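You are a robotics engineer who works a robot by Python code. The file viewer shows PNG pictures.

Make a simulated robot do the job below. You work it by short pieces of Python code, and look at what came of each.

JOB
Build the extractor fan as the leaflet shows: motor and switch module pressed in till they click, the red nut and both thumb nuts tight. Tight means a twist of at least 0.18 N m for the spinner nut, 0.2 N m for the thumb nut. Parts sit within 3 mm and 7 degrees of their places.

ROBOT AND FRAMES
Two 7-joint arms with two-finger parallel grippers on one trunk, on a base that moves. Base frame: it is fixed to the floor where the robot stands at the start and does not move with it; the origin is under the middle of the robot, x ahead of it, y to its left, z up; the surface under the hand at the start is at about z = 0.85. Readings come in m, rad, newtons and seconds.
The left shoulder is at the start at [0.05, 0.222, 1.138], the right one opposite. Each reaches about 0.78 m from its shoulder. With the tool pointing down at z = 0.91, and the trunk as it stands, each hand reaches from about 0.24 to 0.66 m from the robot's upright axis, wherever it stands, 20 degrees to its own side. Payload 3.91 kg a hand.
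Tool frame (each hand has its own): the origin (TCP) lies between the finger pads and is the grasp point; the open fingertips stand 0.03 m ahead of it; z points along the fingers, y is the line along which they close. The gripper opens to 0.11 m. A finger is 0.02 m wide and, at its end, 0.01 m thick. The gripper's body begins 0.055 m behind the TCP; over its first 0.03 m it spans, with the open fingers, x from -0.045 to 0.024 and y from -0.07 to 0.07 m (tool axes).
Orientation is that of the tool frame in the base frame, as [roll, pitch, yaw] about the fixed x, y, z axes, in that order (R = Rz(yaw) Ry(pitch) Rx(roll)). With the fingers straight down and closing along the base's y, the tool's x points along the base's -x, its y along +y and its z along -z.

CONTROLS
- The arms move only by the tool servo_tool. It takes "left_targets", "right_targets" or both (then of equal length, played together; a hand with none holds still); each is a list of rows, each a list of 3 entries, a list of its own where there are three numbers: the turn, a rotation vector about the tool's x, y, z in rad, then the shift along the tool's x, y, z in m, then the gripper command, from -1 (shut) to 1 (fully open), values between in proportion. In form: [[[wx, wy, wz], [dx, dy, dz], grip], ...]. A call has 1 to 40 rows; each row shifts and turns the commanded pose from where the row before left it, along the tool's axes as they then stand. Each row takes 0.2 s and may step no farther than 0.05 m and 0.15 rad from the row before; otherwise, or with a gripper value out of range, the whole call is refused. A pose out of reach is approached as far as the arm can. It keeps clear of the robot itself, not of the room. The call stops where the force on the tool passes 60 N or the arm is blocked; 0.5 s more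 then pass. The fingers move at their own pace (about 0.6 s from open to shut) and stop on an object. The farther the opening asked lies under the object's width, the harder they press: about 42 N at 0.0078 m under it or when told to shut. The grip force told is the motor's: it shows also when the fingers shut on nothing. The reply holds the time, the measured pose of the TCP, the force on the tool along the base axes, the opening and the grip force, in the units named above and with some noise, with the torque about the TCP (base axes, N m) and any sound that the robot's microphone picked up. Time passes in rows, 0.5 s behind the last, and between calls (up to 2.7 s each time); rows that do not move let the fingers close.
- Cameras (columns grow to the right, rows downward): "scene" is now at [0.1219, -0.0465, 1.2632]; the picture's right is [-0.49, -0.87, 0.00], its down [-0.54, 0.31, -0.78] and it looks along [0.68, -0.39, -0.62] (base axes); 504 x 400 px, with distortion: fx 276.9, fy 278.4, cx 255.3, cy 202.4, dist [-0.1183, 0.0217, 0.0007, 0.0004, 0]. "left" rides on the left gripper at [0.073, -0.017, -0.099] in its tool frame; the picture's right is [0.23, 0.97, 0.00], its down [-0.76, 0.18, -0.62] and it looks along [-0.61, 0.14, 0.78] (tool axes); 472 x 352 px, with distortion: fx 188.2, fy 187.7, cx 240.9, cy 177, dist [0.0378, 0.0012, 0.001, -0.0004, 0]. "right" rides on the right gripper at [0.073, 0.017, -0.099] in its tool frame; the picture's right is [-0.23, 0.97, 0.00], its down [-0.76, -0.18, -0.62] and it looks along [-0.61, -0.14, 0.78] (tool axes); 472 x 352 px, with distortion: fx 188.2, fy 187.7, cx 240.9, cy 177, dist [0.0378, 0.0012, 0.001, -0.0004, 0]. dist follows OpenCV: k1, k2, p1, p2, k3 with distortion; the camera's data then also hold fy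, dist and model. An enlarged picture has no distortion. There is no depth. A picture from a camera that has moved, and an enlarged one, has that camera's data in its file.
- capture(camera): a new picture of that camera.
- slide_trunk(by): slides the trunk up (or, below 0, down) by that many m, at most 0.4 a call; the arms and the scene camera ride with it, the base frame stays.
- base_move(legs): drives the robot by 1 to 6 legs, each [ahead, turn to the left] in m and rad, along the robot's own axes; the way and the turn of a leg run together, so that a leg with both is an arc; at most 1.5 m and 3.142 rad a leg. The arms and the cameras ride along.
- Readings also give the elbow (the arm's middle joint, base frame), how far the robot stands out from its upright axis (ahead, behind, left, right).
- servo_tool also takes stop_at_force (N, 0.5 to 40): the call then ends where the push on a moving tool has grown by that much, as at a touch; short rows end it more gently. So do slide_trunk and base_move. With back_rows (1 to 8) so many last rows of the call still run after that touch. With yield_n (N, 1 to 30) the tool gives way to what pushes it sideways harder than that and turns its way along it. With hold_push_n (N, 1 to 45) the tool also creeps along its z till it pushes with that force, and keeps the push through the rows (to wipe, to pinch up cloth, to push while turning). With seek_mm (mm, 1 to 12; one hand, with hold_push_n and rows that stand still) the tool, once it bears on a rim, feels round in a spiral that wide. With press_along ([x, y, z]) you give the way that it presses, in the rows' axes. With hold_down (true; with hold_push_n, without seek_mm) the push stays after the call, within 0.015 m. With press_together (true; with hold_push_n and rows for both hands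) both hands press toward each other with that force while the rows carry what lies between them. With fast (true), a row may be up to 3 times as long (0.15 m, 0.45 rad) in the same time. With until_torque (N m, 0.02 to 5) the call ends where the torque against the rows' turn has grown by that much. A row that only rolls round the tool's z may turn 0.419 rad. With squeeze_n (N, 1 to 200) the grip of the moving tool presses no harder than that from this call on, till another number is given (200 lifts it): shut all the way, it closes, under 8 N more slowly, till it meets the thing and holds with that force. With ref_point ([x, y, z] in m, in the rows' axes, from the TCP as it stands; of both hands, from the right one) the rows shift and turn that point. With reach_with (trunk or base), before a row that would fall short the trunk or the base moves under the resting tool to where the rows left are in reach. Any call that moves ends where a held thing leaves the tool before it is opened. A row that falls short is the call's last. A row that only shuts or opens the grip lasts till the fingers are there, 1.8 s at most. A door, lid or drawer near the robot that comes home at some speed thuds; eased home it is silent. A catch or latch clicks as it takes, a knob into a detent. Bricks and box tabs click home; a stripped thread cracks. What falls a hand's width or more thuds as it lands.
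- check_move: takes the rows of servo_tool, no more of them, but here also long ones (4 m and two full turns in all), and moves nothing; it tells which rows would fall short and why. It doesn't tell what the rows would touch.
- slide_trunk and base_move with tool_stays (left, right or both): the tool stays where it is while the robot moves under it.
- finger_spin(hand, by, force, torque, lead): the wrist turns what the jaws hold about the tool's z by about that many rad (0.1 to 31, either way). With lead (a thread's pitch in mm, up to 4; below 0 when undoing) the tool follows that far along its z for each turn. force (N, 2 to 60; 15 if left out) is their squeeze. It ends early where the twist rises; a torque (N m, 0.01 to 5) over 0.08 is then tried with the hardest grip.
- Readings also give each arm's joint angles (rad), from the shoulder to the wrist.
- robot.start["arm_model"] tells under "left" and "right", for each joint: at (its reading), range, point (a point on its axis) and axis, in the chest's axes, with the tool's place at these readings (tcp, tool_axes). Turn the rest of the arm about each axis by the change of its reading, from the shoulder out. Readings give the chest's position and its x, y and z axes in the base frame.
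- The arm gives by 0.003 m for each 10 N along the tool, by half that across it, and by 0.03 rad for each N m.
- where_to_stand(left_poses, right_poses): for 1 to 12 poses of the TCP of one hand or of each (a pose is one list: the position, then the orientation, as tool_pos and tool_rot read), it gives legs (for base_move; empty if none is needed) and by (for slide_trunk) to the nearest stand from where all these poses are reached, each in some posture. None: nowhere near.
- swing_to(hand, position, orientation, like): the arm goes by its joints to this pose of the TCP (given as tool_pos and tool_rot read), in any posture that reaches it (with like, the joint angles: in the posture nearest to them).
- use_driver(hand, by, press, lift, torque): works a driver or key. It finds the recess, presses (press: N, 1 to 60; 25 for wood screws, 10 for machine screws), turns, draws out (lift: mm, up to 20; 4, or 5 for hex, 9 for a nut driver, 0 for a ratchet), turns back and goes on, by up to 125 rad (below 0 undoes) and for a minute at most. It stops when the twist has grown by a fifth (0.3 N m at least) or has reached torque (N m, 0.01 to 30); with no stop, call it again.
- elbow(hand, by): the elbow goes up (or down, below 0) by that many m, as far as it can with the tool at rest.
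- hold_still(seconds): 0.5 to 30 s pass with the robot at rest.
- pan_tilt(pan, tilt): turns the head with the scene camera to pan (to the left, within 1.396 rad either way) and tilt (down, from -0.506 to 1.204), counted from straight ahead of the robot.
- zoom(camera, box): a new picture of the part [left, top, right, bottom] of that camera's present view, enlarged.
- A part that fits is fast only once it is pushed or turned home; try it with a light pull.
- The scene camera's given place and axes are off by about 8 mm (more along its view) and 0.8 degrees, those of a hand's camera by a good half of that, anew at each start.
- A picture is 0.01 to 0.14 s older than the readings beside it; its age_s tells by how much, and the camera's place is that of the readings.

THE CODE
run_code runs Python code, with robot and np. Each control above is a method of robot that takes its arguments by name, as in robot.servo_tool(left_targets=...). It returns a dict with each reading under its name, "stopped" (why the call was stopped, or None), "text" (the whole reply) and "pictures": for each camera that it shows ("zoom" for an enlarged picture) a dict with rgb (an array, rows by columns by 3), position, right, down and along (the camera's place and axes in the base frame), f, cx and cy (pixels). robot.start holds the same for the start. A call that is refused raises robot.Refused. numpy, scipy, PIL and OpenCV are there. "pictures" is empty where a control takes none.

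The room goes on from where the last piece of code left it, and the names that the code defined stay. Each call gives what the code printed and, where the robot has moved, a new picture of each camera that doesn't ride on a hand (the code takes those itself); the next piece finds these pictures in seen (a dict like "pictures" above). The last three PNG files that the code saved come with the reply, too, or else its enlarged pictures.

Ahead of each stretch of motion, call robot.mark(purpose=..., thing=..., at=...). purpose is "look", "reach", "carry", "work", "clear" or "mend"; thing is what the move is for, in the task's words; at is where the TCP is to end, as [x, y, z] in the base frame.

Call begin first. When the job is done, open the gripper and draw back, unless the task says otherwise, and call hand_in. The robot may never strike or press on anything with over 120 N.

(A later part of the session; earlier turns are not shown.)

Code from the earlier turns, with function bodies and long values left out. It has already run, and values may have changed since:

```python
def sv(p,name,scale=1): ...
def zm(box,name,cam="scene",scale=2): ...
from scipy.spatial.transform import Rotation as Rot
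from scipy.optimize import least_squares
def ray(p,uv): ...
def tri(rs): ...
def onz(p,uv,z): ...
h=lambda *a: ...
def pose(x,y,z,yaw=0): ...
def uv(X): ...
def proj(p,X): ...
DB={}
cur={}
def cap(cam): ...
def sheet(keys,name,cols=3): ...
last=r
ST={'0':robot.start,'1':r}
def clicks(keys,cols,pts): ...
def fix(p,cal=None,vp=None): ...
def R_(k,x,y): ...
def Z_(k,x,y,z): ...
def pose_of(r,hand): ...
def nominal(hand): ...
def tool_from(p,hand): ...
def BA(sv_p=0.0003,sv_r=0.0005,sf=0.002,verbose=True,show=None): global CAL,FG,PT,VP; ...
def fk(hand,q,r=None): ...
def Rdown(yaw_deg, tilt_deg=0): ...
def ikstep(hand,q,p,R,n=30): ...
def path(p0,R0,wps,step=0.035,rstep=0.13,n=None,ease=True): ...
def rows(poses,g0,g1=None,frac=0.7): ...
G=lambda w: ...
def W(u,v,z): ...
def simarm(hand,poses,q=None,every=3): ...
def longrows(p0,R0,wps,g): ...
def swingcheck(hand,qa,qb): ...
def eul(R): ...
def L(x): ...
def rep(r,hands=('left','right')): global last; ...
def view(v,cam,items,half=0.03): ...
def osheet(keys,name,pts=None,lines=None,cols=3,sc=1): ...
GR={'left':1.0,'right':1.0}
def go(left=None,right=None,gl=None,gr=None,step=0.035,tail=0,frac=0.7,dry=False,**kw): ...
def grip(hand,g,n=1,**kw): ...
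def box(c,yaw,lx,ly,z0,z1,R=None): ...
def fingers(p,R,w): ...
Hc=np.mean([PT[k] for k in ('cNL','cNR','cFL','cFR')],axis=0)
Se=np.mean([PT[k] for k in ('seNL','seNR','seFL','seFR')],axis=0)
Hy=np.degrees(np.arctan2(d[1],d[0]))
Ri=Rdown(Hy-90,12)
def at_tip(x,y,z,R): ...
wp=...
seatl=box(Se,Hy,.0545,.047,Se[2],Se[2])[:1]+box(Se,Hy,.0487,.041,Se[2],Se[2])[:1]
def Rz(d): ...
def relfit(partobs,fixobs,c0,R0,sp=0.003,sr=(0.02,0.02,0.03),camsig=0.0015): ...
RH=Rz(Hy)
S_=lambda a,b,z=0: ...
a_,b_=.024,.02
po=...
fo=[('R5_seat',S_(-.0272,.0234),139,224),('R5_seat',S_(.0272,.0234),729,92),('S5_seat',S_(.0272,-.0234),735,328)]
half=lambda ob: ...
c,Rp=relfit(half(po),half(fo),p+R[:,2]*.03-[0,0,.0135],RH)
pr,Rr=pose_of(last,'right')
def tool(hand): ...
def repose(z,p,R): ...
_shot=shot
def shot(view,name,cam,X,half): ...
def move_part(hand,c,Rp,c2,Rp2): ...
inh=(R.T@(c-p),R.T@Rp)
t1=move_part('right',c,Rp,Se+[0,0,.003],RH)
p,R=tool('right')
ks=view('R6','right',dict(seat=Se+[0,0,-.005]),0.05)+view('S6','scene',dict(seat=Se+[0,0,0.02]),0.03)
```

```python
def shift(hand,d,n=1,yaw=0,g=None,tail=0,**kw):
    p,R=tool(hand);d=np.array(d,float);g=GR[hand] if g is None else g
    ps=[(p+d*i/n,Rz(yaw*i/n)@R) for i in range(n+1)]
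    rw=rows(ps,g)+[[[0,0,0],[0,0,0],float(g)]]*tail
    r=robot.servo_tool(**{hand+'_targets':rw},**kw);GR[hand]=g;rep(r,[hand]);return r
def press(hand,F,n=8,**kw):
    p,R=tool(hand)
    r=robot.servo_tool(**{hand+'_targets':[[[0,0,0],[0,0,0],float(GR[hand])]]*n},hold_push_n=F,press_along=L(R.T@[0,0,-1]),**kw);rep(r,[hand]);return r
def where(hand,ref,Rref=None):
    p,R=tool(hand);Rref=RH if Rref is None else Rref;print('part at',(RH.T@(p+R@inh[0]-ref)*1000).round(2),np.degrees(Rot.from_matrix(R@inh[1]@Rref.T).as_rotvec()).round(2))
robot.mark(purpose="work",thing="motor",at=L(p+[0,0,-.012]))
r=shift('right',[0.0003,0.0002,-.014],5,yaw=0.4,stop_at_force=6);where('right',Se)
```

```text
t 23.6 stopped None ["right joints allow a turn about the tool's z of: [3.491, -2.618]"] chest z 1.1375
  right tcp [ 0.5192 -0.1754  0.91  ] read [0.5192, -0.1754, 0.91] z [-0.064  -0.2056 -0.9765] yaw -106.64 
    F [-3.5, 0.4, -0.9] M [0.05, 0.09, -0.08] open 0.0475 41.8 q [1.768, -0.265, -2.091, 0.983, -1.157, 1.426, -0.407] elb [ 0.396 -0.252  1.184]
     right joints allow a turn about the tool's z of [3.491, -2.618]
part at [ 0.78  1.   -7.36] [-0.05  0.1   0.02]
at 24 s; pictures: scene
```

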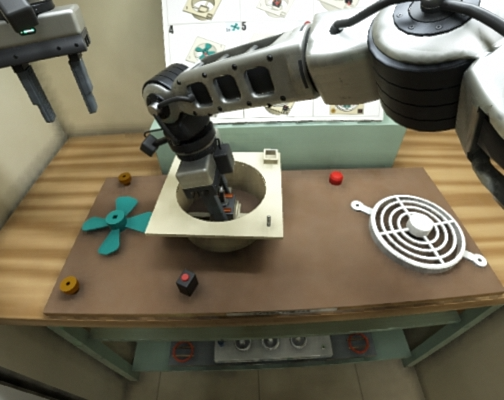

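```python
r=press('right',25,n=6);where('right',Se)
ks=view('S7','scene',dict(seat=Se+[0,0,0.02],studN=PT['studN'],studF=PT['studF']),0.03)+view('R7','right',dict(seat=Se+[0,0,-.005]),0.05)
osheet(ks,'a.png',[PT[k] for k in ('studN','studF','cFL','cNR','seFR','seFL','seNL')],None,2)
```

```text
t 25.0 stopped None ["right joints allow a turn about the tool's z of: [3.491, -2.618]", 'heard: snap'] chest z 1.138
  right tcp [ 0.5187 -0.1751  0.9087] read [0.5187, -0.1751, 0.9087] z [-0.0654 -0.2031 -0.977 ] yaw -106.66 
    F [-5.9, -0.5, 21.2] M [0.07, 0.23, -0.05] open 0.0475 42.3 q [1.759, -0.269, -2.091, 0.972, -1.161, 1.426, -0.412] elb [ 0.402 -0.251  1.182]
     right_mean force [-4.93, -0.79, 16.46]
     right joints allow a turn about the tool's z of [3.491, -2.618]
part at [ 0.13  1.23 -8.67] [ 0.09  0.17 -0.  ]
at 25 s; pictures: scene, a.png
```

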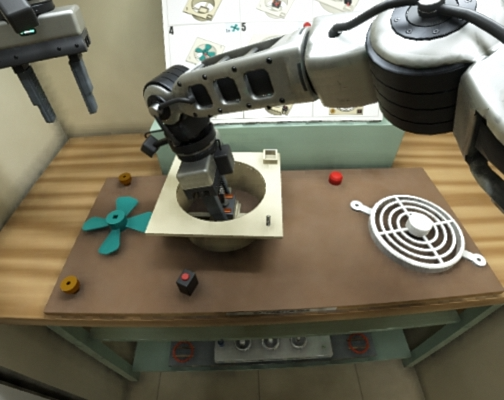

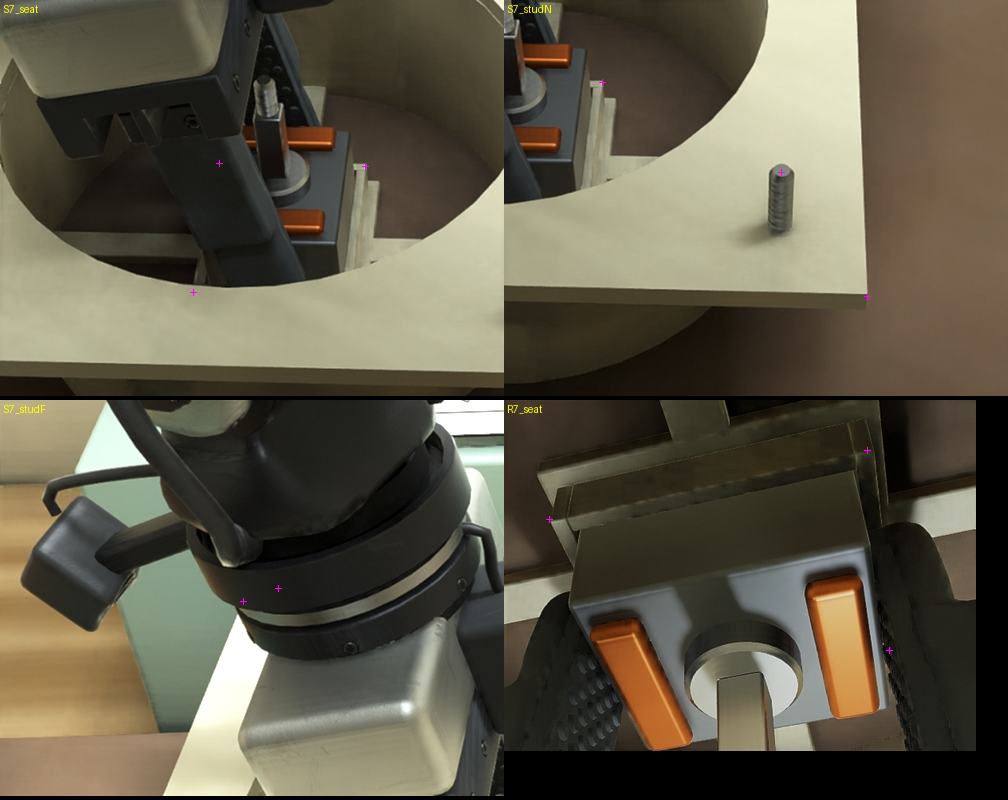

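```python
r=shift('right',[-0.0005,0,.003],2,tail=2);where('right',Se)
```

```text
t 25.9 stopped None ["right joints allow a turn about the tool's z of: [3.491, -2.618]"] chest z 1.138
  right tcp [ 0.5187 -0.1751  0.9087] read [0.5187, -0.1751, 0.9087] z [-0.0654 -0.2031 -0.977 ] yaw -106.66 
    F [-4.0, -0.2, 15.6] M [0.03, 0.26, -0.03] open 0.0475 42.1 q [1.735, -0.253, -2.042, 0.976, -1.216, 1.452, -0.4] elb [ 0.402 -0.255  1.177]
     right_mean force [-4.87, -0.93, 15.56]
     right joints allow a turn about the tool's z of [3.491, -2.618]
part at [ 0.13  1.23 -8.67] [ 0.09  0.17 -0.  ]
at 26 s; pictures: scene
```

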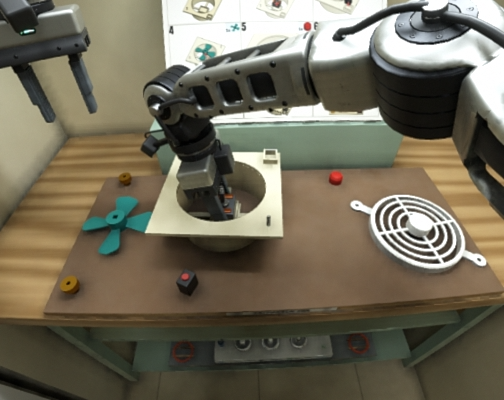

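```python
r=shift('right',[-0.0007,0,.009],3,tail=2);where('right',Se)
ks=view('S8','scene',dict(seat=Se+[0,0,0.02],studN=PT['studN']),0.03)+view('R8','right',dict(seat=Se+[0,0,-.005]),0.05)
osheet(ks,'a.png',[PT[k] for k in ('studN','studF','cFL','cNR','seFR','seFL','seNL')],None,3)
```

```text
t 27.0 stopped None ["right joints allow a turn about the tool's z of: [3.491, -2.618]"] chest z 1.1364
  right tcp [ 0.5187 -0.1751  0.9087] read [0.5187, -0.1751, 0.9087] z [-0.0654 -0.2031 -0.977 ] yaw -106.66 
    F [0.1, -0.1, -3.8] M [0.08, 0.14, -0.09] open 0.0475 42.0 q [1.74, -0.25, -2.04, 0.988, -1.216, 1.45, -0.391] elb [ 0.404 -0.259  1.179]
     right_mean force [-0.13, 0.51, -3.33]
     right joints allow a turn about the tool's z of [3.491, -2.618]
part at [ 0.13  1.23 -8.67] [ 0.09  0.17 -0.  ]
at 27 s; pictures: scene, a.png
```

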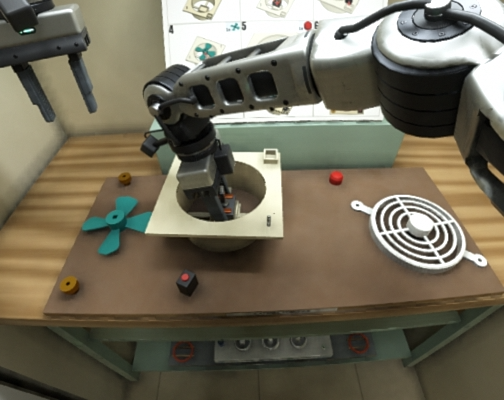

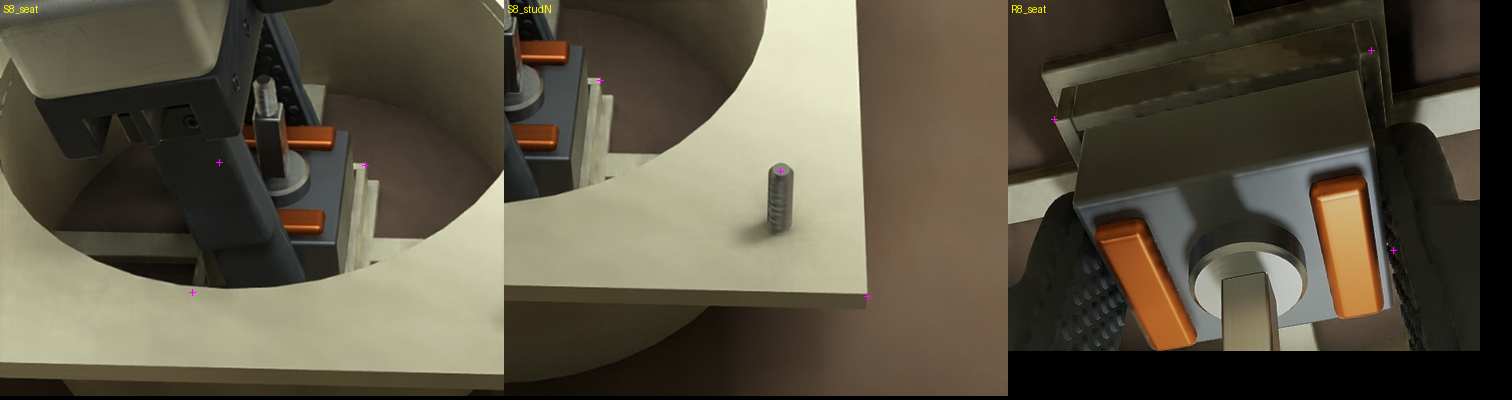

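```python
r=shift('right',[0,0,.002],1,tail=2);where('right',Se)
ks=view('S9','scene',dict(seat=Se+[0,0,0.02],studN=PT['studN']),0.03)+view('R9','right',dict(seat=Se+[0,0,-.005]),0.05)
osheet(ks,'a.png',[PT[k] for k in ('studN','studF','cFL','cNR','seFR','seFL','seNL')],None,3)
```

```text
t 27.7 stopped None ["right joints allow a turn about the tool's z of: [3.491, -2.618]"] chest z 1.1364
  right tcp [ 0.5192 -0.1768  0.9098] read [0.5192, -0.1768, 0.9098] z [-0.0621 -0.2041 -0.977 ] yaw -106.51 
    F [0.2, 0.3, -7.9] M [0.05, 0.03, -0.01] open 0.0475 41.9 q [1.745, -0.246, -2.039, 0.997, -1.218, 1.45, -0.389] elb [ 0.404 -0.256  1.177]
     right_mean force [0.2, -0.24, -6.92]
     right joints allow a turn about the tool's z of [3.491, -2.618]
part at [ 1.24 -0.25 -7.57] [0.05 0.01 0.15]
at 28 s; pictures: scene, a.png
```

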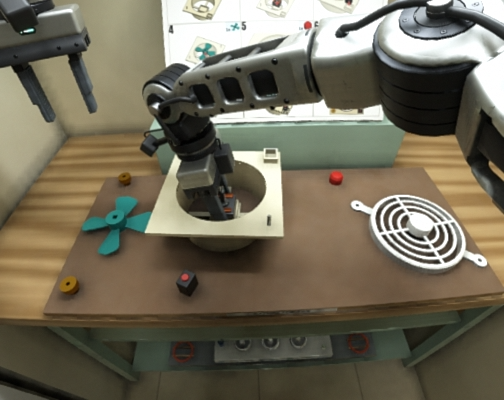

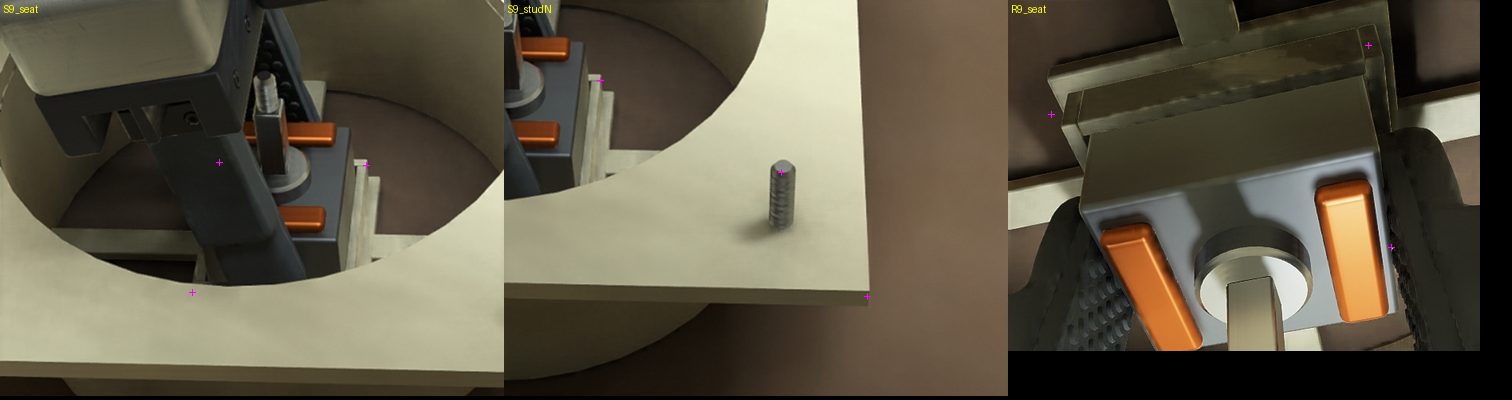

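```python
for v in ('R5','R6','R7','R8','R9'):
    z=DB[v+'_seat'];p1,R1=tool_from(z['raw'],'right');p2,R2=tool_from(z,'right');print(v,p1,p2,R1[:,2],R2[:,2])
for v in ('S5','S6','S7','S8','S9'): print(v,DB[v+'_seat']['position'],DB[v+'_seat']['along'])
sw=np.mean([PT[k] for k in ('wA','wB','wC','wD')],axis=0);print(sw,PT['btn'])
for a,b in (('wA','wD'),('wB','wC'),('wbB','wbC'),('wA','wB'),('wD','wC')):
    d=PT[a]-PT[b];print(a,b,np.degrees(np.arctan2(d[1],d[0])),np.linalg.norm(d))
So=np.mean([PT[k] for k in ('soNL','soNR','soFL','soFR')],axis=0);print(So,RH.T@(So-Hc),uv(So))
for k in ('soNL','soNR','soFL','soFR','studN','studF'): print(k,RH.T@(PT[k]-Hc))
```

```text
R5 [ 0.5158 -0.1732  0.9299] [ 0.5142 -0.1742  0.9292] [-0.059  -0.1946 -0.9791] [-0.0596 -0.1957 -0.9789]
R6 [ 0.519  -0.1765  0.9208] [ 0.5178 -0.1765  0.9215] [-0.064  -0.1995 -0.9778] [-0.0634 -0.1996 -0.9778]
R7 [ 0.5189 -0.1761  0.9079] [ 0.5187 -0.1751  0.9087] [-0.0635 -0.2035 -0.977 ] [-0.0654 -0.2031 -0.977 ]
R8 [ 0.5189 -0.1761  0.9079] [ 0.5187 -0.1751  0.9087] [-0.0632 -0.2037 -0.977 ] [-0.0654 -0.2031 -0.977 ]
R9 [ 0.5196 -0.1767  0.9093] [ 0.5192 -0.1768  0.9098] [-0.0596 -0.2026 -0.9775] [-0.0621 -0.2041 -0.977 ]
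S5 [ 0.1755 -0.158   1.2513] [ 0.6733 -0.1755 -0.7182]
S6 [ 0.1754 -0.1581  1.2515] [ 0.6734 -0.1755 -0.7182]
S7 [ 0.1731 -0.158   1.2518] [ 0.6751 -0.1755 -0.7165]
S8 [ 0.1755 -0.1579  1.2514] [ 0.6734 -0.1755 -0.7182]
S9 [ 0.1757 -0.158   1.2515] [ 0.6731 -0.1755 -0.7184]
[ 0.3875 -0.1032  0.8909] [ 0.3875 -0.1031  0.8935]
wA wD -37.6967282545861 0.02426213456788057
wB wC -37.617372234696774 0.023917909119627982
wbB wbC -37.58612248171642 0.024383884769677254
wA wB 52.04160366909134 0.018122693448852718
wD wC 53.133849969857955 0.01816009593736757
[ 0.5692 -0.283   0.9442] [ 0.0802 -0.0822  0.011 ] [ 0.6165 -0.1548  0.9442]
soNL [ 0.0646 -0.0693  0.0111]
soNR [ 0.0648 -0.0952  0.0108]
soFL [ 0.0957 -0.0692  0.011 ]
soFR [ 0.0957 -0.0949  0.0111]
studN [-0.0793 -0.0793  0.02  ]
studF [0.0788 0.0791 0.02  ]
at 28 s; pictures: none, as the robot has not moved
```

```python
for k,z in DB.items():
    if 'raw' in z: z.update(z['raw'])
shot=_shot
def tool(hand): return tool_from(cap(hand),hand)
p,R=tool('right')
robot.mark(purpose="clear",thing="motor",at=L(p+[0,0,.09]))
d=L(R.T@[0,0,-.0022]);Z=[0,0,0]
r=robot.servo_tool(right_targets=[[Z,d,-1],[Z,d,-1],[Z,Z,-1],[Z,Z,G(.062)]]);GR['right']=G(.062);rep(r,['right'])
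p,R=tool('right')
Rs=Rdown(-37.6); gs=at_tip(sw[0],sw[1],.8755,Rs)
robot.mark(purpose="reach",thing="switch module",at=L(gs))
Ra=Rdown(-95,10);Rb=Rdown(-72,6);Rc=Rdown(-48,2)
wp=[(p+[0,0,.035],R),(at_tip(Hc[0]-.003,Hc[1]+.002,.95,Ra),Ra),(at_tip(.46,-.145,.972,Rb),Rb),(at_tip(sw[0]+.003,sw[1]-.002,.955,Rc),Rc),(gs+[0,0,.03],Rs)]
go(right=wp,dry=True)
r=go(right=wp,gr=G(.04),frac=1);print(wp[-1][0])
ks=view('R10','right',dict(sw=sw+[0,0,-.01]),0.03)+view('S10','scene',dict(sw=sw),0.03)
p,R=tool('right')
osheet(ks,'a.png',[PT['btn']],box(sw,-37.6,.024,.018,.861,.891)+fingers(p,R,.04),2)
```

```text
t 29.1 stopped None ["right joints allow a turn about the tool's z of: [3.491, -2.618]"] chest z 1.1365
  right tcp [ 0.5198 -0.1752  0.9075] read [0.5186, -0.1764, 0.9077] z [-0.0629 -0.2046 -0.9768] yaw -106.58 
    F [0.1, 0.4, -0.5] M [-0.02, -0.01, -0.01] open 0.0625 0.1 q [1.737, -0.248, -2.042, 0.988, -1.22, 1.449, -0.393] elb [ 0.401 -0.256  1.174]
     right_mean force [0.51, 0.0, -0.12]
     right joints allow a turn about the tool's z of [3.491, -2.618]
12 every row is in reach
t 32.0 stopped None ["right joints allow a turn about the tool's z of: [4.363, -1.92]"] chest z 1.1379
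  right tcp [ 0.3836 -0.1065  0.9367] read [0.3842, -0.1067, 0.9362] z [ 0.0043  0.0038 -1.    ] yaw -37.38 
    F [1.1, -0.2, -0.4] M [0.01, 0.01, 0.0] open 0.0404 0.1 q [1.82, -0.096, -1.826, 1.684, -1.349, 1.269, -1.03] elb [ 0.406 -0.301  1.208]
     right joints allow a turn about the tool's z of [4.363, -1.92]
[ 0.3875 -0.1032  0.9355]
at 32 s; pictures: scene, a.png
```

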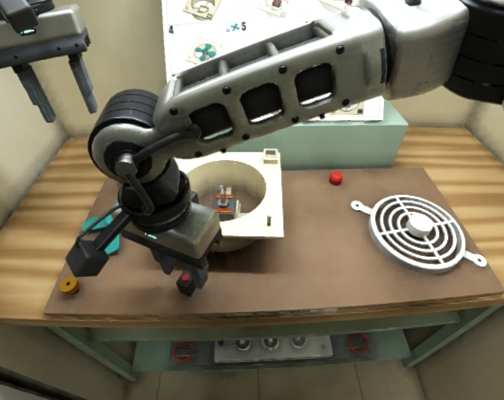

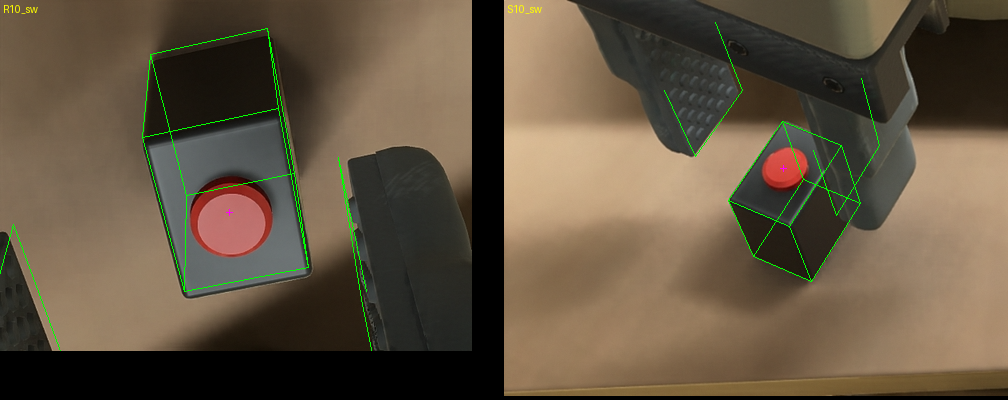

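```python
r=go(right=[(gs+Rz(-37.6)@[.0006,0.0002,0],Rs)],step=0.015);print(gs)
p,R=tool('right')
ks=view('R11','right',dict(sw=sw+[0,0,-.01]),0.04)+view('S11','scene',dict(sw=sw),0.03)
osheet(ks,'a.png',[PT['btn']],box(sw,-37.6,.024,.018,.861,.891)+fingers(p,R,.042),2)
ks=view('S11','scene',dict(sock=So,studN=PT['studN'],seat=Se+[0,0,.03]),0.02)+view('L11','left',dict(studF=PT['studF'],sock=So,seat=Se+[0,0,.04]),0.02)
osheet(ks,'b.png',list(PT.values()))
```

```text
t 33.1 stopped None ["right joints allow a turn about the tool's z of: [4.189, -1.92]"] chest z 1.1378
  right tcp [ 0.391  -0.1025  0.9033] read [0.3909, -0.1022, 0.9027] z [ 0.0019  0.0021 -1.    ] yaw -37.69 
    F [-0.1, 0.0, -0.7] M [-0.02, 0.02, -0.04] open 0.0404 0.0 q [1.758, -0.131, -1.883, 1.635, -1.4, 1.227, -1.035] elb [ 0.408 -0.292  1.184]
     right joints allow a turn about the tool's z of [4.189, -1.92]
[ 0.3875 -0.1032  0.9055]
at 33 s; pictures: scene, a.png, b.png
```

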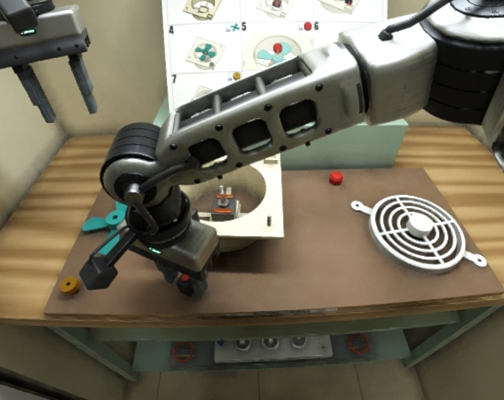

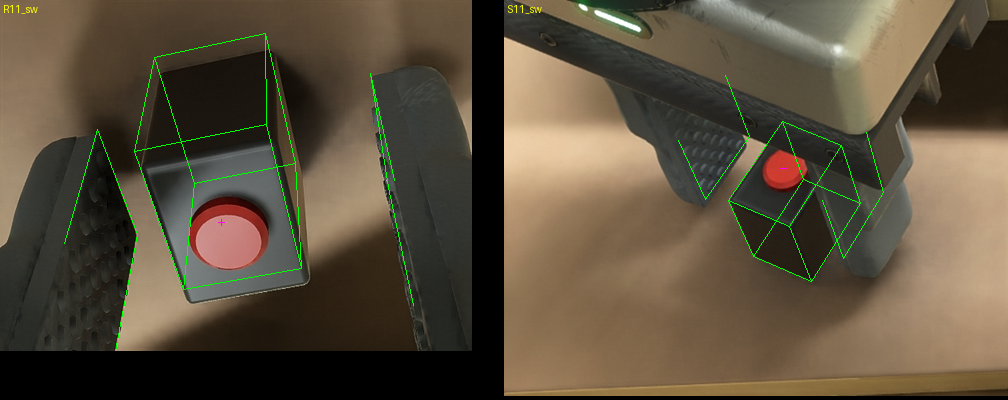

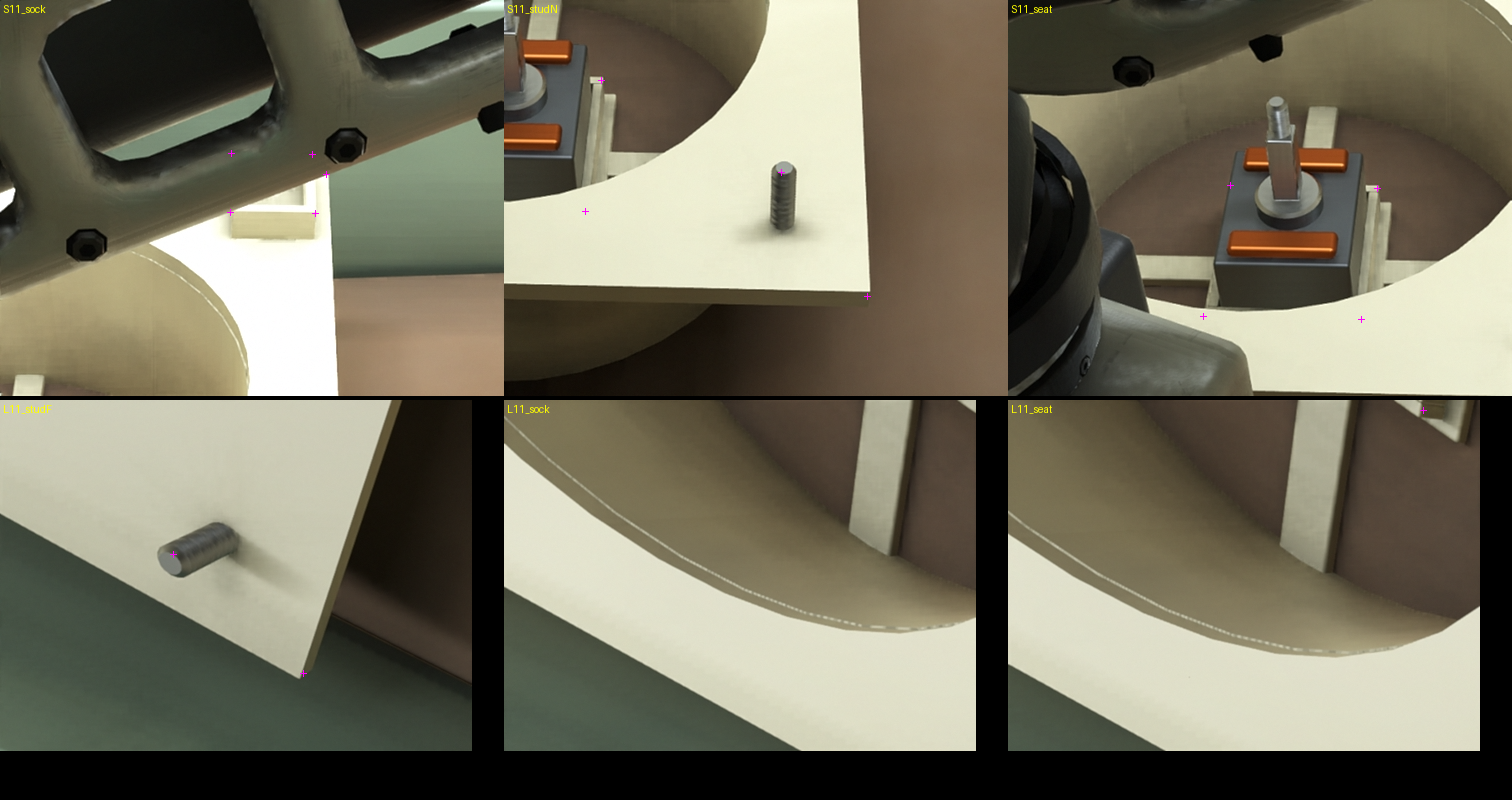

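```python
p,R=tool('right')
r=robot.servo_tool(right_targets=[[Z,[0,-.0012,-.003],G(.03)],[Z,Z,G(.03)],[Z,Z,-1]]);GR['right']=-1;rep(r,['right'])
p,R=tool('right')
ks=view('R12','right',dict(sw=sw+[0,0,-.01]),0.03)+view('S12','scene',dict(sw=sw),0.02)
osheet(ks[:1],'a.png',None,fingers(p,R,.018),1,2);osheet(ks[1:],'b.png',None,None,1,2)
# socket depth from the earlier views
print(tri([R_('L0_sock',1221,136),R_('L1_sock',1236,133)]))
for k,x,y in (('S1_sock',1250,196.5),('S1_sock',1250,170)):
    o,d=R_(k,x,y);n=RH[:,0];t=((So+RH@[.0125,0,0]-o)@n)/(d@n);print(o+t*d)
```

```text
t 34.0 stopped None ["right joints allow a turn about the tool's z of: [4.189, -1.92]"] chest z 1.1378
  right tcp [ 0.3904 -0.1037  0.9055] read [0.3897, -0.1034, 0.906] z [-0.0003 -0.0075 -1.    ] yaw -37.62 
    F [0.1, -0.7, -0.4] M [0.02, -0.05, -0.01] open 0.0178 42.3 q [1.763, -0.131, -1.88, 1.634, -1.391, 1.239, -1.037] elb [ 0.408 -0.291  1.187]
     right_mean force [0.27, -0.25, 0.02]
     right joints allow a turn about the tool's z of [4.189, -1.92]
(array([ 0.5577, -0.2889,  0.9369]), [np.float64(1.0), np.float64(1.0)])
[ 0.5815 -0.2855  0.934 ]
[ 0.5816 -0.2852  0.9442]
at 34 s; pictures: scene, a.png, b.png
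```

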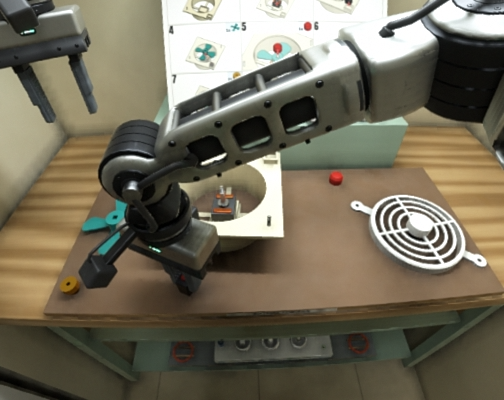

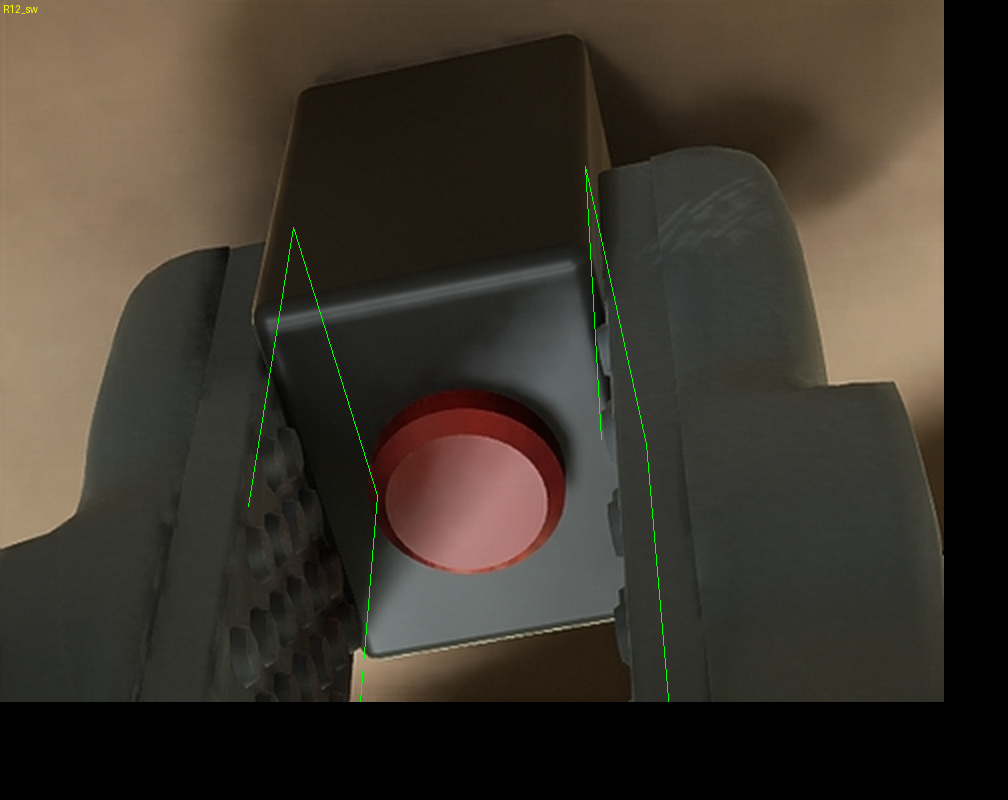

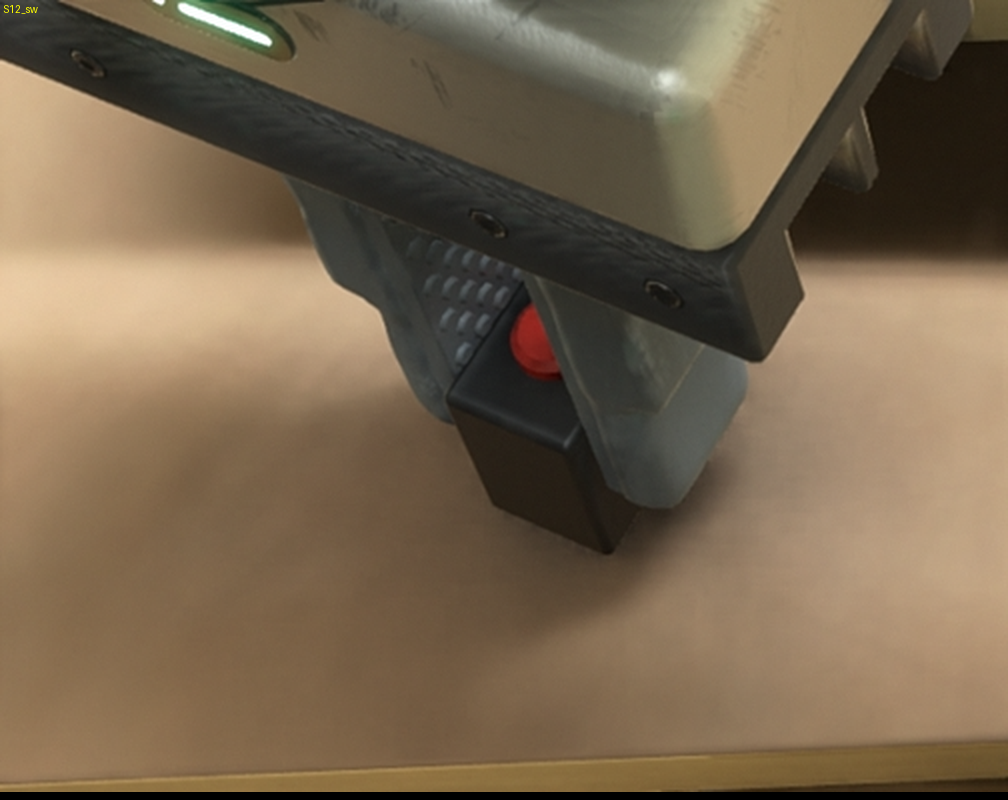

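```python
def go(left=None,right=None,gl=None,gr=None,step=0.035,tail=0,frac=0.7,dry=False,dl=0,dr=0,**kw):
    spec={h_:(w,g,d) for h_,w,g,d in (('left',left,gl,dl),('right',right,gr,dr)) if w is not None}
    st={h_:tool(h_) for h_ in spec}
    N=max(len(path(*st[h_],w,step=step))-1+d for h_,(w,g,d) in spec.items())
    args={};PS={}
    for h_,(w,g,d) in spec.items():
        g=GR[h_] if g is None else g
        ps=path(*st[h_],w,step=step,n=N-d);PS[h_]=[ps[0]]*d+ps
        args[h_+'_targets']=[[Z,Z,float(GR[h_])]]*d+rows(ps,GR[h_],g,frac)
    N=max(len(a) for a in args.values())+tail
    for a in args.values():
        while len(a)<N: a.append([Z,Z,a[-1][2]])
    if dry:
        print(N,robot.check_move(**args)['text'])
        for h_ in ('left','right'): PS.setdefault(h_,[tool(h_)])
        HB=np.array([[x,y,z] for x in (-.045,0,.024) for y in (-.06,0,.06) for z in (-.055,-.1)]+[[0,0,.03],[0,0,-.02],[.095,.03,-.1],[.095,-.03,-.1]]+[[.045*np.cos(a),.045*np.sin(a),z] for a in np.arange(6) for z in (-.14,-.19,-.23)])
        ds=[]
        for i in range(N+1):
            A,B=[(lambda q:q[0]+HB@q[1].T)(PS[h_][min(i,len(PS[h_])-1)]) for h_ in ('left','right')]
            ds.append(np.linalg.norm(A[:,None]-B[None],axis=2).min())
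        print('hand gap',np.array(ds).round(3));return
    r=robot.servo_tool(**args,**kw)
    for h_ in spec: GR[h_]=args[h_+'_targets'][-1][2]
    rep(r,list(spec)); return r
Rw=Rz(-37.6)
po=[('R12_sw',[-.012,-.009,0],300,88),('R12_sw',[-.012,.009,0],584,31),('R12_sw',[-.012,-.009,.03],251,323),('R12_sw',[-.012,.009,.03],580,258),('R12_sw',[.012,-.009,.03],366,661),
 ('S12_sw',[-.012,-.009,0],611,556),('S12_sw',[-.012,.009,0],491,505),('S12_sw',[-.012,.009,.03],445,399),('S12_sw',[-.012,-.009,.03],567,451)]
c,Rp=relfit(half(po),[],np.array([sw[0],sw[1],.8612]),Rw,sp=0.001)
```

```text
res [ 2.2 -0.4 -2.3 -0.2  0.2 -1.1 -0.2  0.2  0.1  1.5 -0.7  0.9  0.9  0.5 -0.2 -1.   0.2 -0.3]
c [ 0.3883 -0.1027  0.8616] [0.52   0.3923 0.7427] rot deg [ 0.4867 -1.0216  0.0117] [0.2062 0.206  0.245 ] views ['R12', 'S12'] [-1.5658  0.1686 -1.0126 -0.0177 -0.0895  0.0015]
at 34 s; pictures: none, as the robot has not moved
```

```python
p,R=tool('right');inh=(R.T@(c-p-[-.00157,.00017,-.001]),R.T@Rw);print(inh[0])
dH=np.array([.0007,-.0006,0]);So2=So+dH
Rk=Rdown(Hy);tk=So2+[0,0,.012]-Rk@inh[0]
wpR=[(p+[0,0,.05],R),(np.array([p[0]+.012,p[1]-.01,1.008]),Rdown(-33)),(tk+[-.025,.02,.018],Rdown(Hy-1)),(tk,Rk)]
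hold=Hc+dH+RH@[-.064,.064,0];Rl=Rdown(-10)
wpL=[(hold+[0.01,0.02,.10],Rdown(-8)),(hold+[0,0,.038],Rl)]
for pp,RR in path(p,R,wpR): print(RH.T@(pp+RR@inh[0]-Hc))
go(right=wpR,left=wpL,gl=-1,dl=7,dry=True)
```

```text
[0.0011 0.0006 0.0429]
[-0.1432  0.0389 -0.0706]
[-0.1432  0.0389 -0.0555]
[-0.1432  0.0389 -0.0275]
[-0.1391  0.0373  0.0099]
[-0.1274  0.0323  0.0323]
[-0.1093  0.0223  0.0352]
[-0.0832  0.0066  0.0375]
[-0.0519 -0.0125  0.0391]
[-0.0181 -0.0328  0.0402]
[ 0.0155 -0.052   0.0408]
[ 0.0462 -0.0681  0.041 ]
[ 0.0692 -0.078   0.0325]
[ 0.081  -0.0825  0.023 ]
15 every row is in reach
hand gap [0.103 0.096 0.086 0.081 0.082 0.082 0.086 0.096 0.085 0.063 0.043 0.045 0.047 0.054 0.066 0.068]
at 34 s; pictures: scene
```

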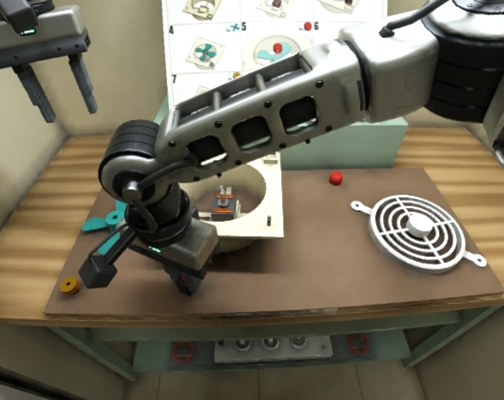

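```python
def go2(left,right,gl=None,gr=None,dl=0,dr=0,step=0.035,frac=0.7,**kw):
    args={}
    for h_,w,g,d in (('left',left,gl,dl),('right',right,gr,dr)):
        g=GR[h_] if g is None else g
        args[h_+'_targets']=[[Z,Z,float(GR[h_])]]*d+rows(path(*tool(h_),w,step=step),GR[h_],g,frac)
    N=max(len(a) for a in args.values())
    for a in args.values():
        while len(a)<N: a.append([Z,Z,a[-1][2]])
    r=robot.servo_tool(**args,**kw)
    for h_ in ('left','right'): GR[h_]=args[h_+'_targets'][-1][2]
    rep(r);return r
robot.mark(purpose="carry",thing="switch module",at=L(tk-[0,0,.022]))
r=go2(wpL,wpR,gl=-1,dl=7);print(tk,wpL[-1][0])
p,R=tool('right')
ks=view('R13','right',dict(sock=So2),0.03)+view('S13','scene',dict(sock=So2+[0,0,.01]),0.02)
sockl=box(So2,Hy,.031,.0257,So[2],So[2])[:1]
osheet(ks[:1],'a.png',None,sockl,1,2);osheet(ks[1:],'b.png',None,sockl,1,2)
```

```text
t 37.6 stopped None ["left joints allow a turn about the tool's z of: [1.047, -5.061]", "right joints allow a turn about the tool's z of: [5.411, -0.698]"] chest z 1.1375
  left tcp [ 0.4724 -0.1048  0.9743] read [0.4741, -0.106, 0.9749] z [-0.0013  0.0034 -1.    ] yaw -9.83 
    F [-0.1, -0.6, 0.4] M [-0.02, -0.02, 0.0] open 0.0001 32.3 q [1.885, 0.649, -1.859, 1.925, -1.368, 1.401, -1.836] elb [0.378 0.263 1.211]
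     left joints allow a turn about the tool's z of [1.047, -5.061]
  right tcp [ 0.5698 -0.2854  1.0006] read [0.5697, -0.2849, 1.0005] z [ 0.0019  0.0048 -1.    ] yaw -17.04 
    F [-0.4, 0.2, -0.3] M [0.01, 0.05, 0.0] open 0.0178 42.0 q [1.766, 0.105, -1.747, 1.005, -1.321, 1.543, -2.222] elb [ 0.411 -0.36   1.194]
     right joints allow a turn about the tool's z of [5.411, -0.698]
[ 0.5708 -0.2844  0.9991] [ 0.4737 -0.1022  0.9712]
at 38 s; pictures: scene, a.png, b.png
```

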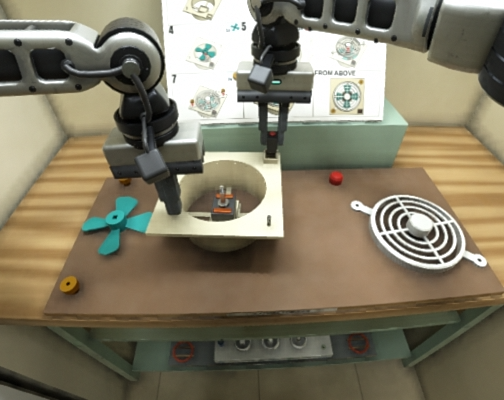

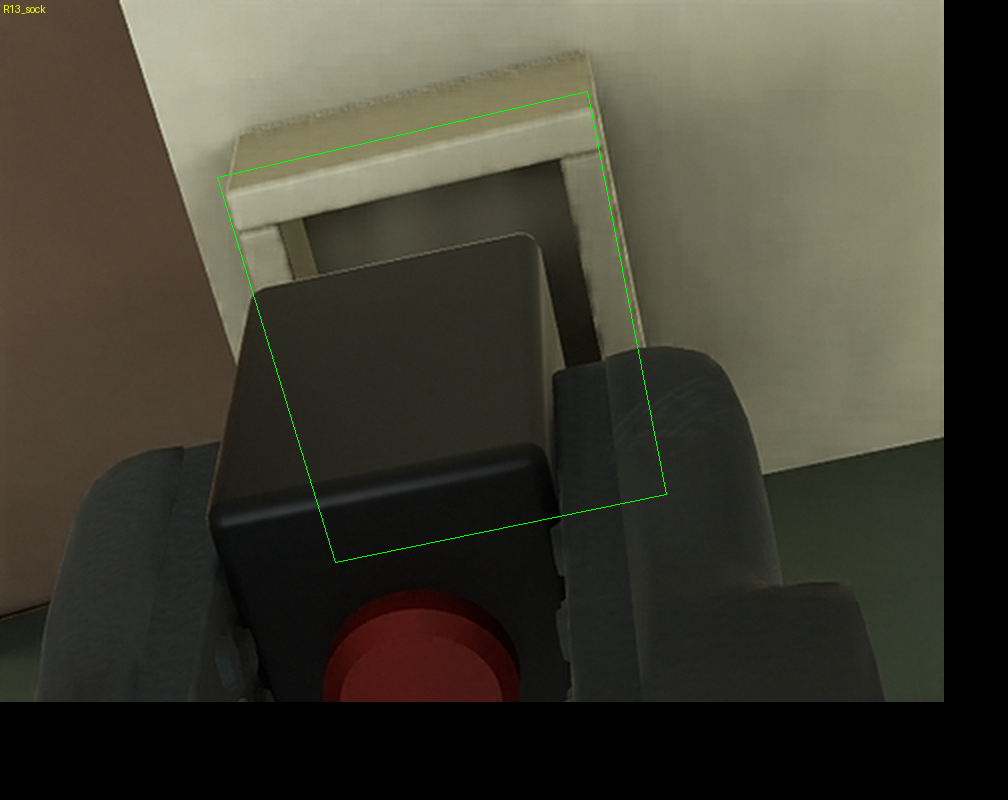

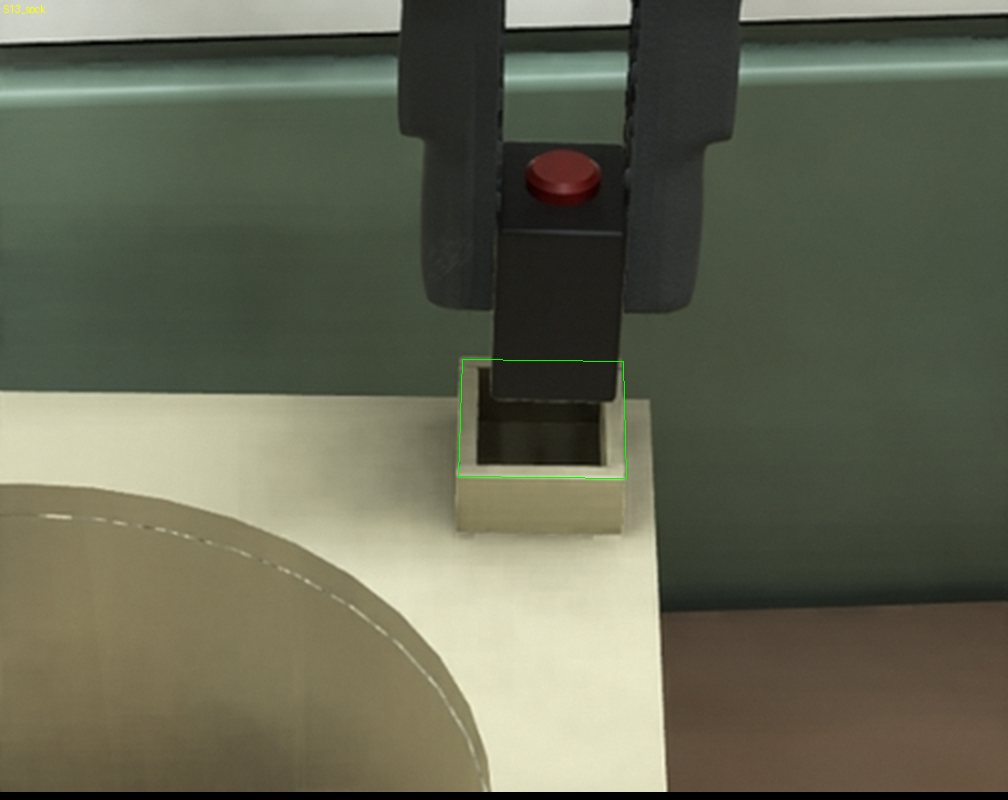

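```python
K_=lambda a,b,z=0:So2+RH@[a,b,z]
po=[('R13_sock',[-.012,-.009,0],253,290),('R13_sock',[-.012,.009,0],536,230),('R13_sock',[-.012,-.009,.03],206,525),('R13_sock',[-.012,.009,.03],540,455),
 ('S13_sock',[-.012,-.009,0],616,402),('S13_sock',[-.012,.009,0],492,399),('S13_sock',[-.012,.009,.03],497,231),('S13_sock',[-.012,-.009,.03],626,233),('S13_sock',[.012,.009,.03],503,141)]
fo=[('R13_sock',K_(-.0155,-.0128),226,193),('R13_sock',K_(-.0155,.0128),593,107),('R13_sock',K_(-.0155,-.0128,-.011),240,133),('R13_sock',K_(-.0155,.0128,-.011),586,52),('S13_sock',K_(-.0155,.0128),456,476),('S13_sock',K_(-.0155,-.0128),625,479),('S13_sock',K_(.0155,.0128),459,356)]
c,Rp=relfit(half(po),half(fo),p+R@inh[0],R@inh[1],sr=(.005,.005,.005))
print(RH.T@(c-So2));inh=(R.T@(c-p),R.T@Rp)
robot.mark(purpose="work",thing="housing (hold it down)",at=L(hold+[0,0,.03]))
r=shift('left',[0,0.001,-.016],4,stop_at_force=4)
r=press('left',12,n=5,hold_down=True)
where('right',So2)
```

```text
res [ 0.9 -0.6 -2.6 -0.2  1.5 -0.9 -0.4  1.2 -1.7  0.9  0.5  0.7  1.4 -1.4 -0.6 -0.7 -0.5 -0.8 -0.5 -0.   1.5  0.2 -1.6  0.5  0.9 -0.2  0.6  0.1 -0.1
 -0.1  0.9  1.6]
c [ 0.5681 -0.2845  0.9568] [0.1738 0.1353 0.328 ] rot deg [ 0.0029 -0.4459  0.098 ] [0.1698 0.1841 0.2226] views ['R13', 'S13'] [-0.6553 -0.2366 -1.6196 -0.1137 -0.2529 -0.0039]
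[-0.0015 -0.0015  0.0126]
t 39.0 stopped stopped in row 4 (left hand): the force on the tool changed by as much as was asked; the commanded pose now lies on the row's line, as far along as the tool got ["left joints allow a turn about the tool's z of: [1.047, -5.061]", "stopped in row 4 (left hand): the force on the tool changed by as much as was asked; the commanded pose now lies on the row's line, as far along as the tool got"] chest z 1.1374
  left tcp [ 0.4726 -0.101   0.9638] read [0.4737, -0.1033, 0.9642] z [-0.0012  0.0013 -1.    ] yaw -9.91 
    F [-0.5, 0.5, 0.2] M [0.01, -0.01, 0.0] open 0.0001 32.2 q [1.864, 0.658, -1.869, 1.934, -1.393, 1.386, -1.833] elb [0.382 0.265 1.203]
     left joints allow a turn about the tool's z of [1.047, -5.061]
t 40.2 stopped None ["left joints allow a turn about the tool's z of: [1.047, -5.061]"] chest z 1.1369
  left tcp [ 0.4725 -0.101   0.9638] read [0.4736, -0.1033, 0.9642] z [ 0.0003  0.0006 -1.    ] yaw -9.92 
    F [-0.8, 2.5, 10.7] M [0.02, 0.11, 0.01] open 0.0001 32.8 q [1.862, 0.658, -1.868, 1.934, -1.395, 1.386, -1.833] elb [0.381 0.267 1.204]
     left_mean force [-0.33, 2.28, 11.0]
     left_still pressing with 12
     left joints allow a turn about the tool's z of [1.047, -5.061]
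part at [-2.98 -1.24 11.67] [ 0.64 -0.32 -0.27]
at 40 s; pictures: scene
```

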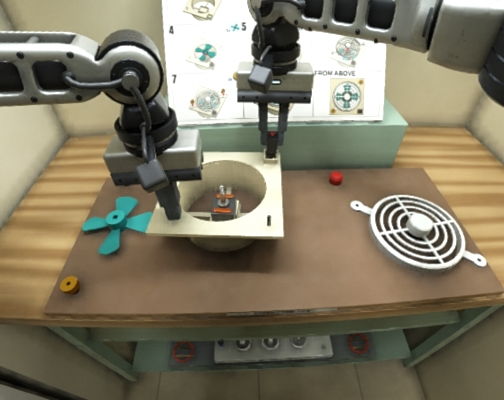

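```python
p,R=tool('right')
robot.mark(purpose="carry",thing="switch module",at=L(tk-[0,0,.022]))
t1=move_part('right',p+R@inh[0],R@inh[1],So2+[0,0,.003],RH)
r=go(right=[t1],step=0.006,tail=2);where('right',So2)
p,R=tool('right')
ks=view('R14','right',dict(sock=So2+[0,0,.008]),0.03)+view('S14','scene',dict(sock=So2+[0,0,.01]),0.02)
osheet(ks[:1],'a.png',None,None,1,2);osheet(ks[1:],'b.png',None,None,1,2)
```

```text
t 41.1 stopped None ["right joints allow a turn about the tool's z of: [5.411, -0.698]"] chest z 1.1369
  right tcp [ 0.572  -0.2827  0.9913] read [0.5712, -0.2843, 0.993] z [-0.0005 -0.0022 -1.    ] yaw -17.04 
    F [-0.2, 0.1, -0.9] M [0.02, 0.0, -0.01] open 0.0177 42.7 q [1.752, 0.089, -1.756, 0.983, -1.332, 1.536, -2.227] elb [ 0.412 -0.354  1.185]
     right_mean force [-0.35, 0.24, 0.26]
     right joints allow a turn about the tool's z of [5.411, -0.698]
part at [-0.2   1.42  3.26] [ 0.29 -0.28 -0.25]
at 41 s; pictures: scene, a.png, b.png
```

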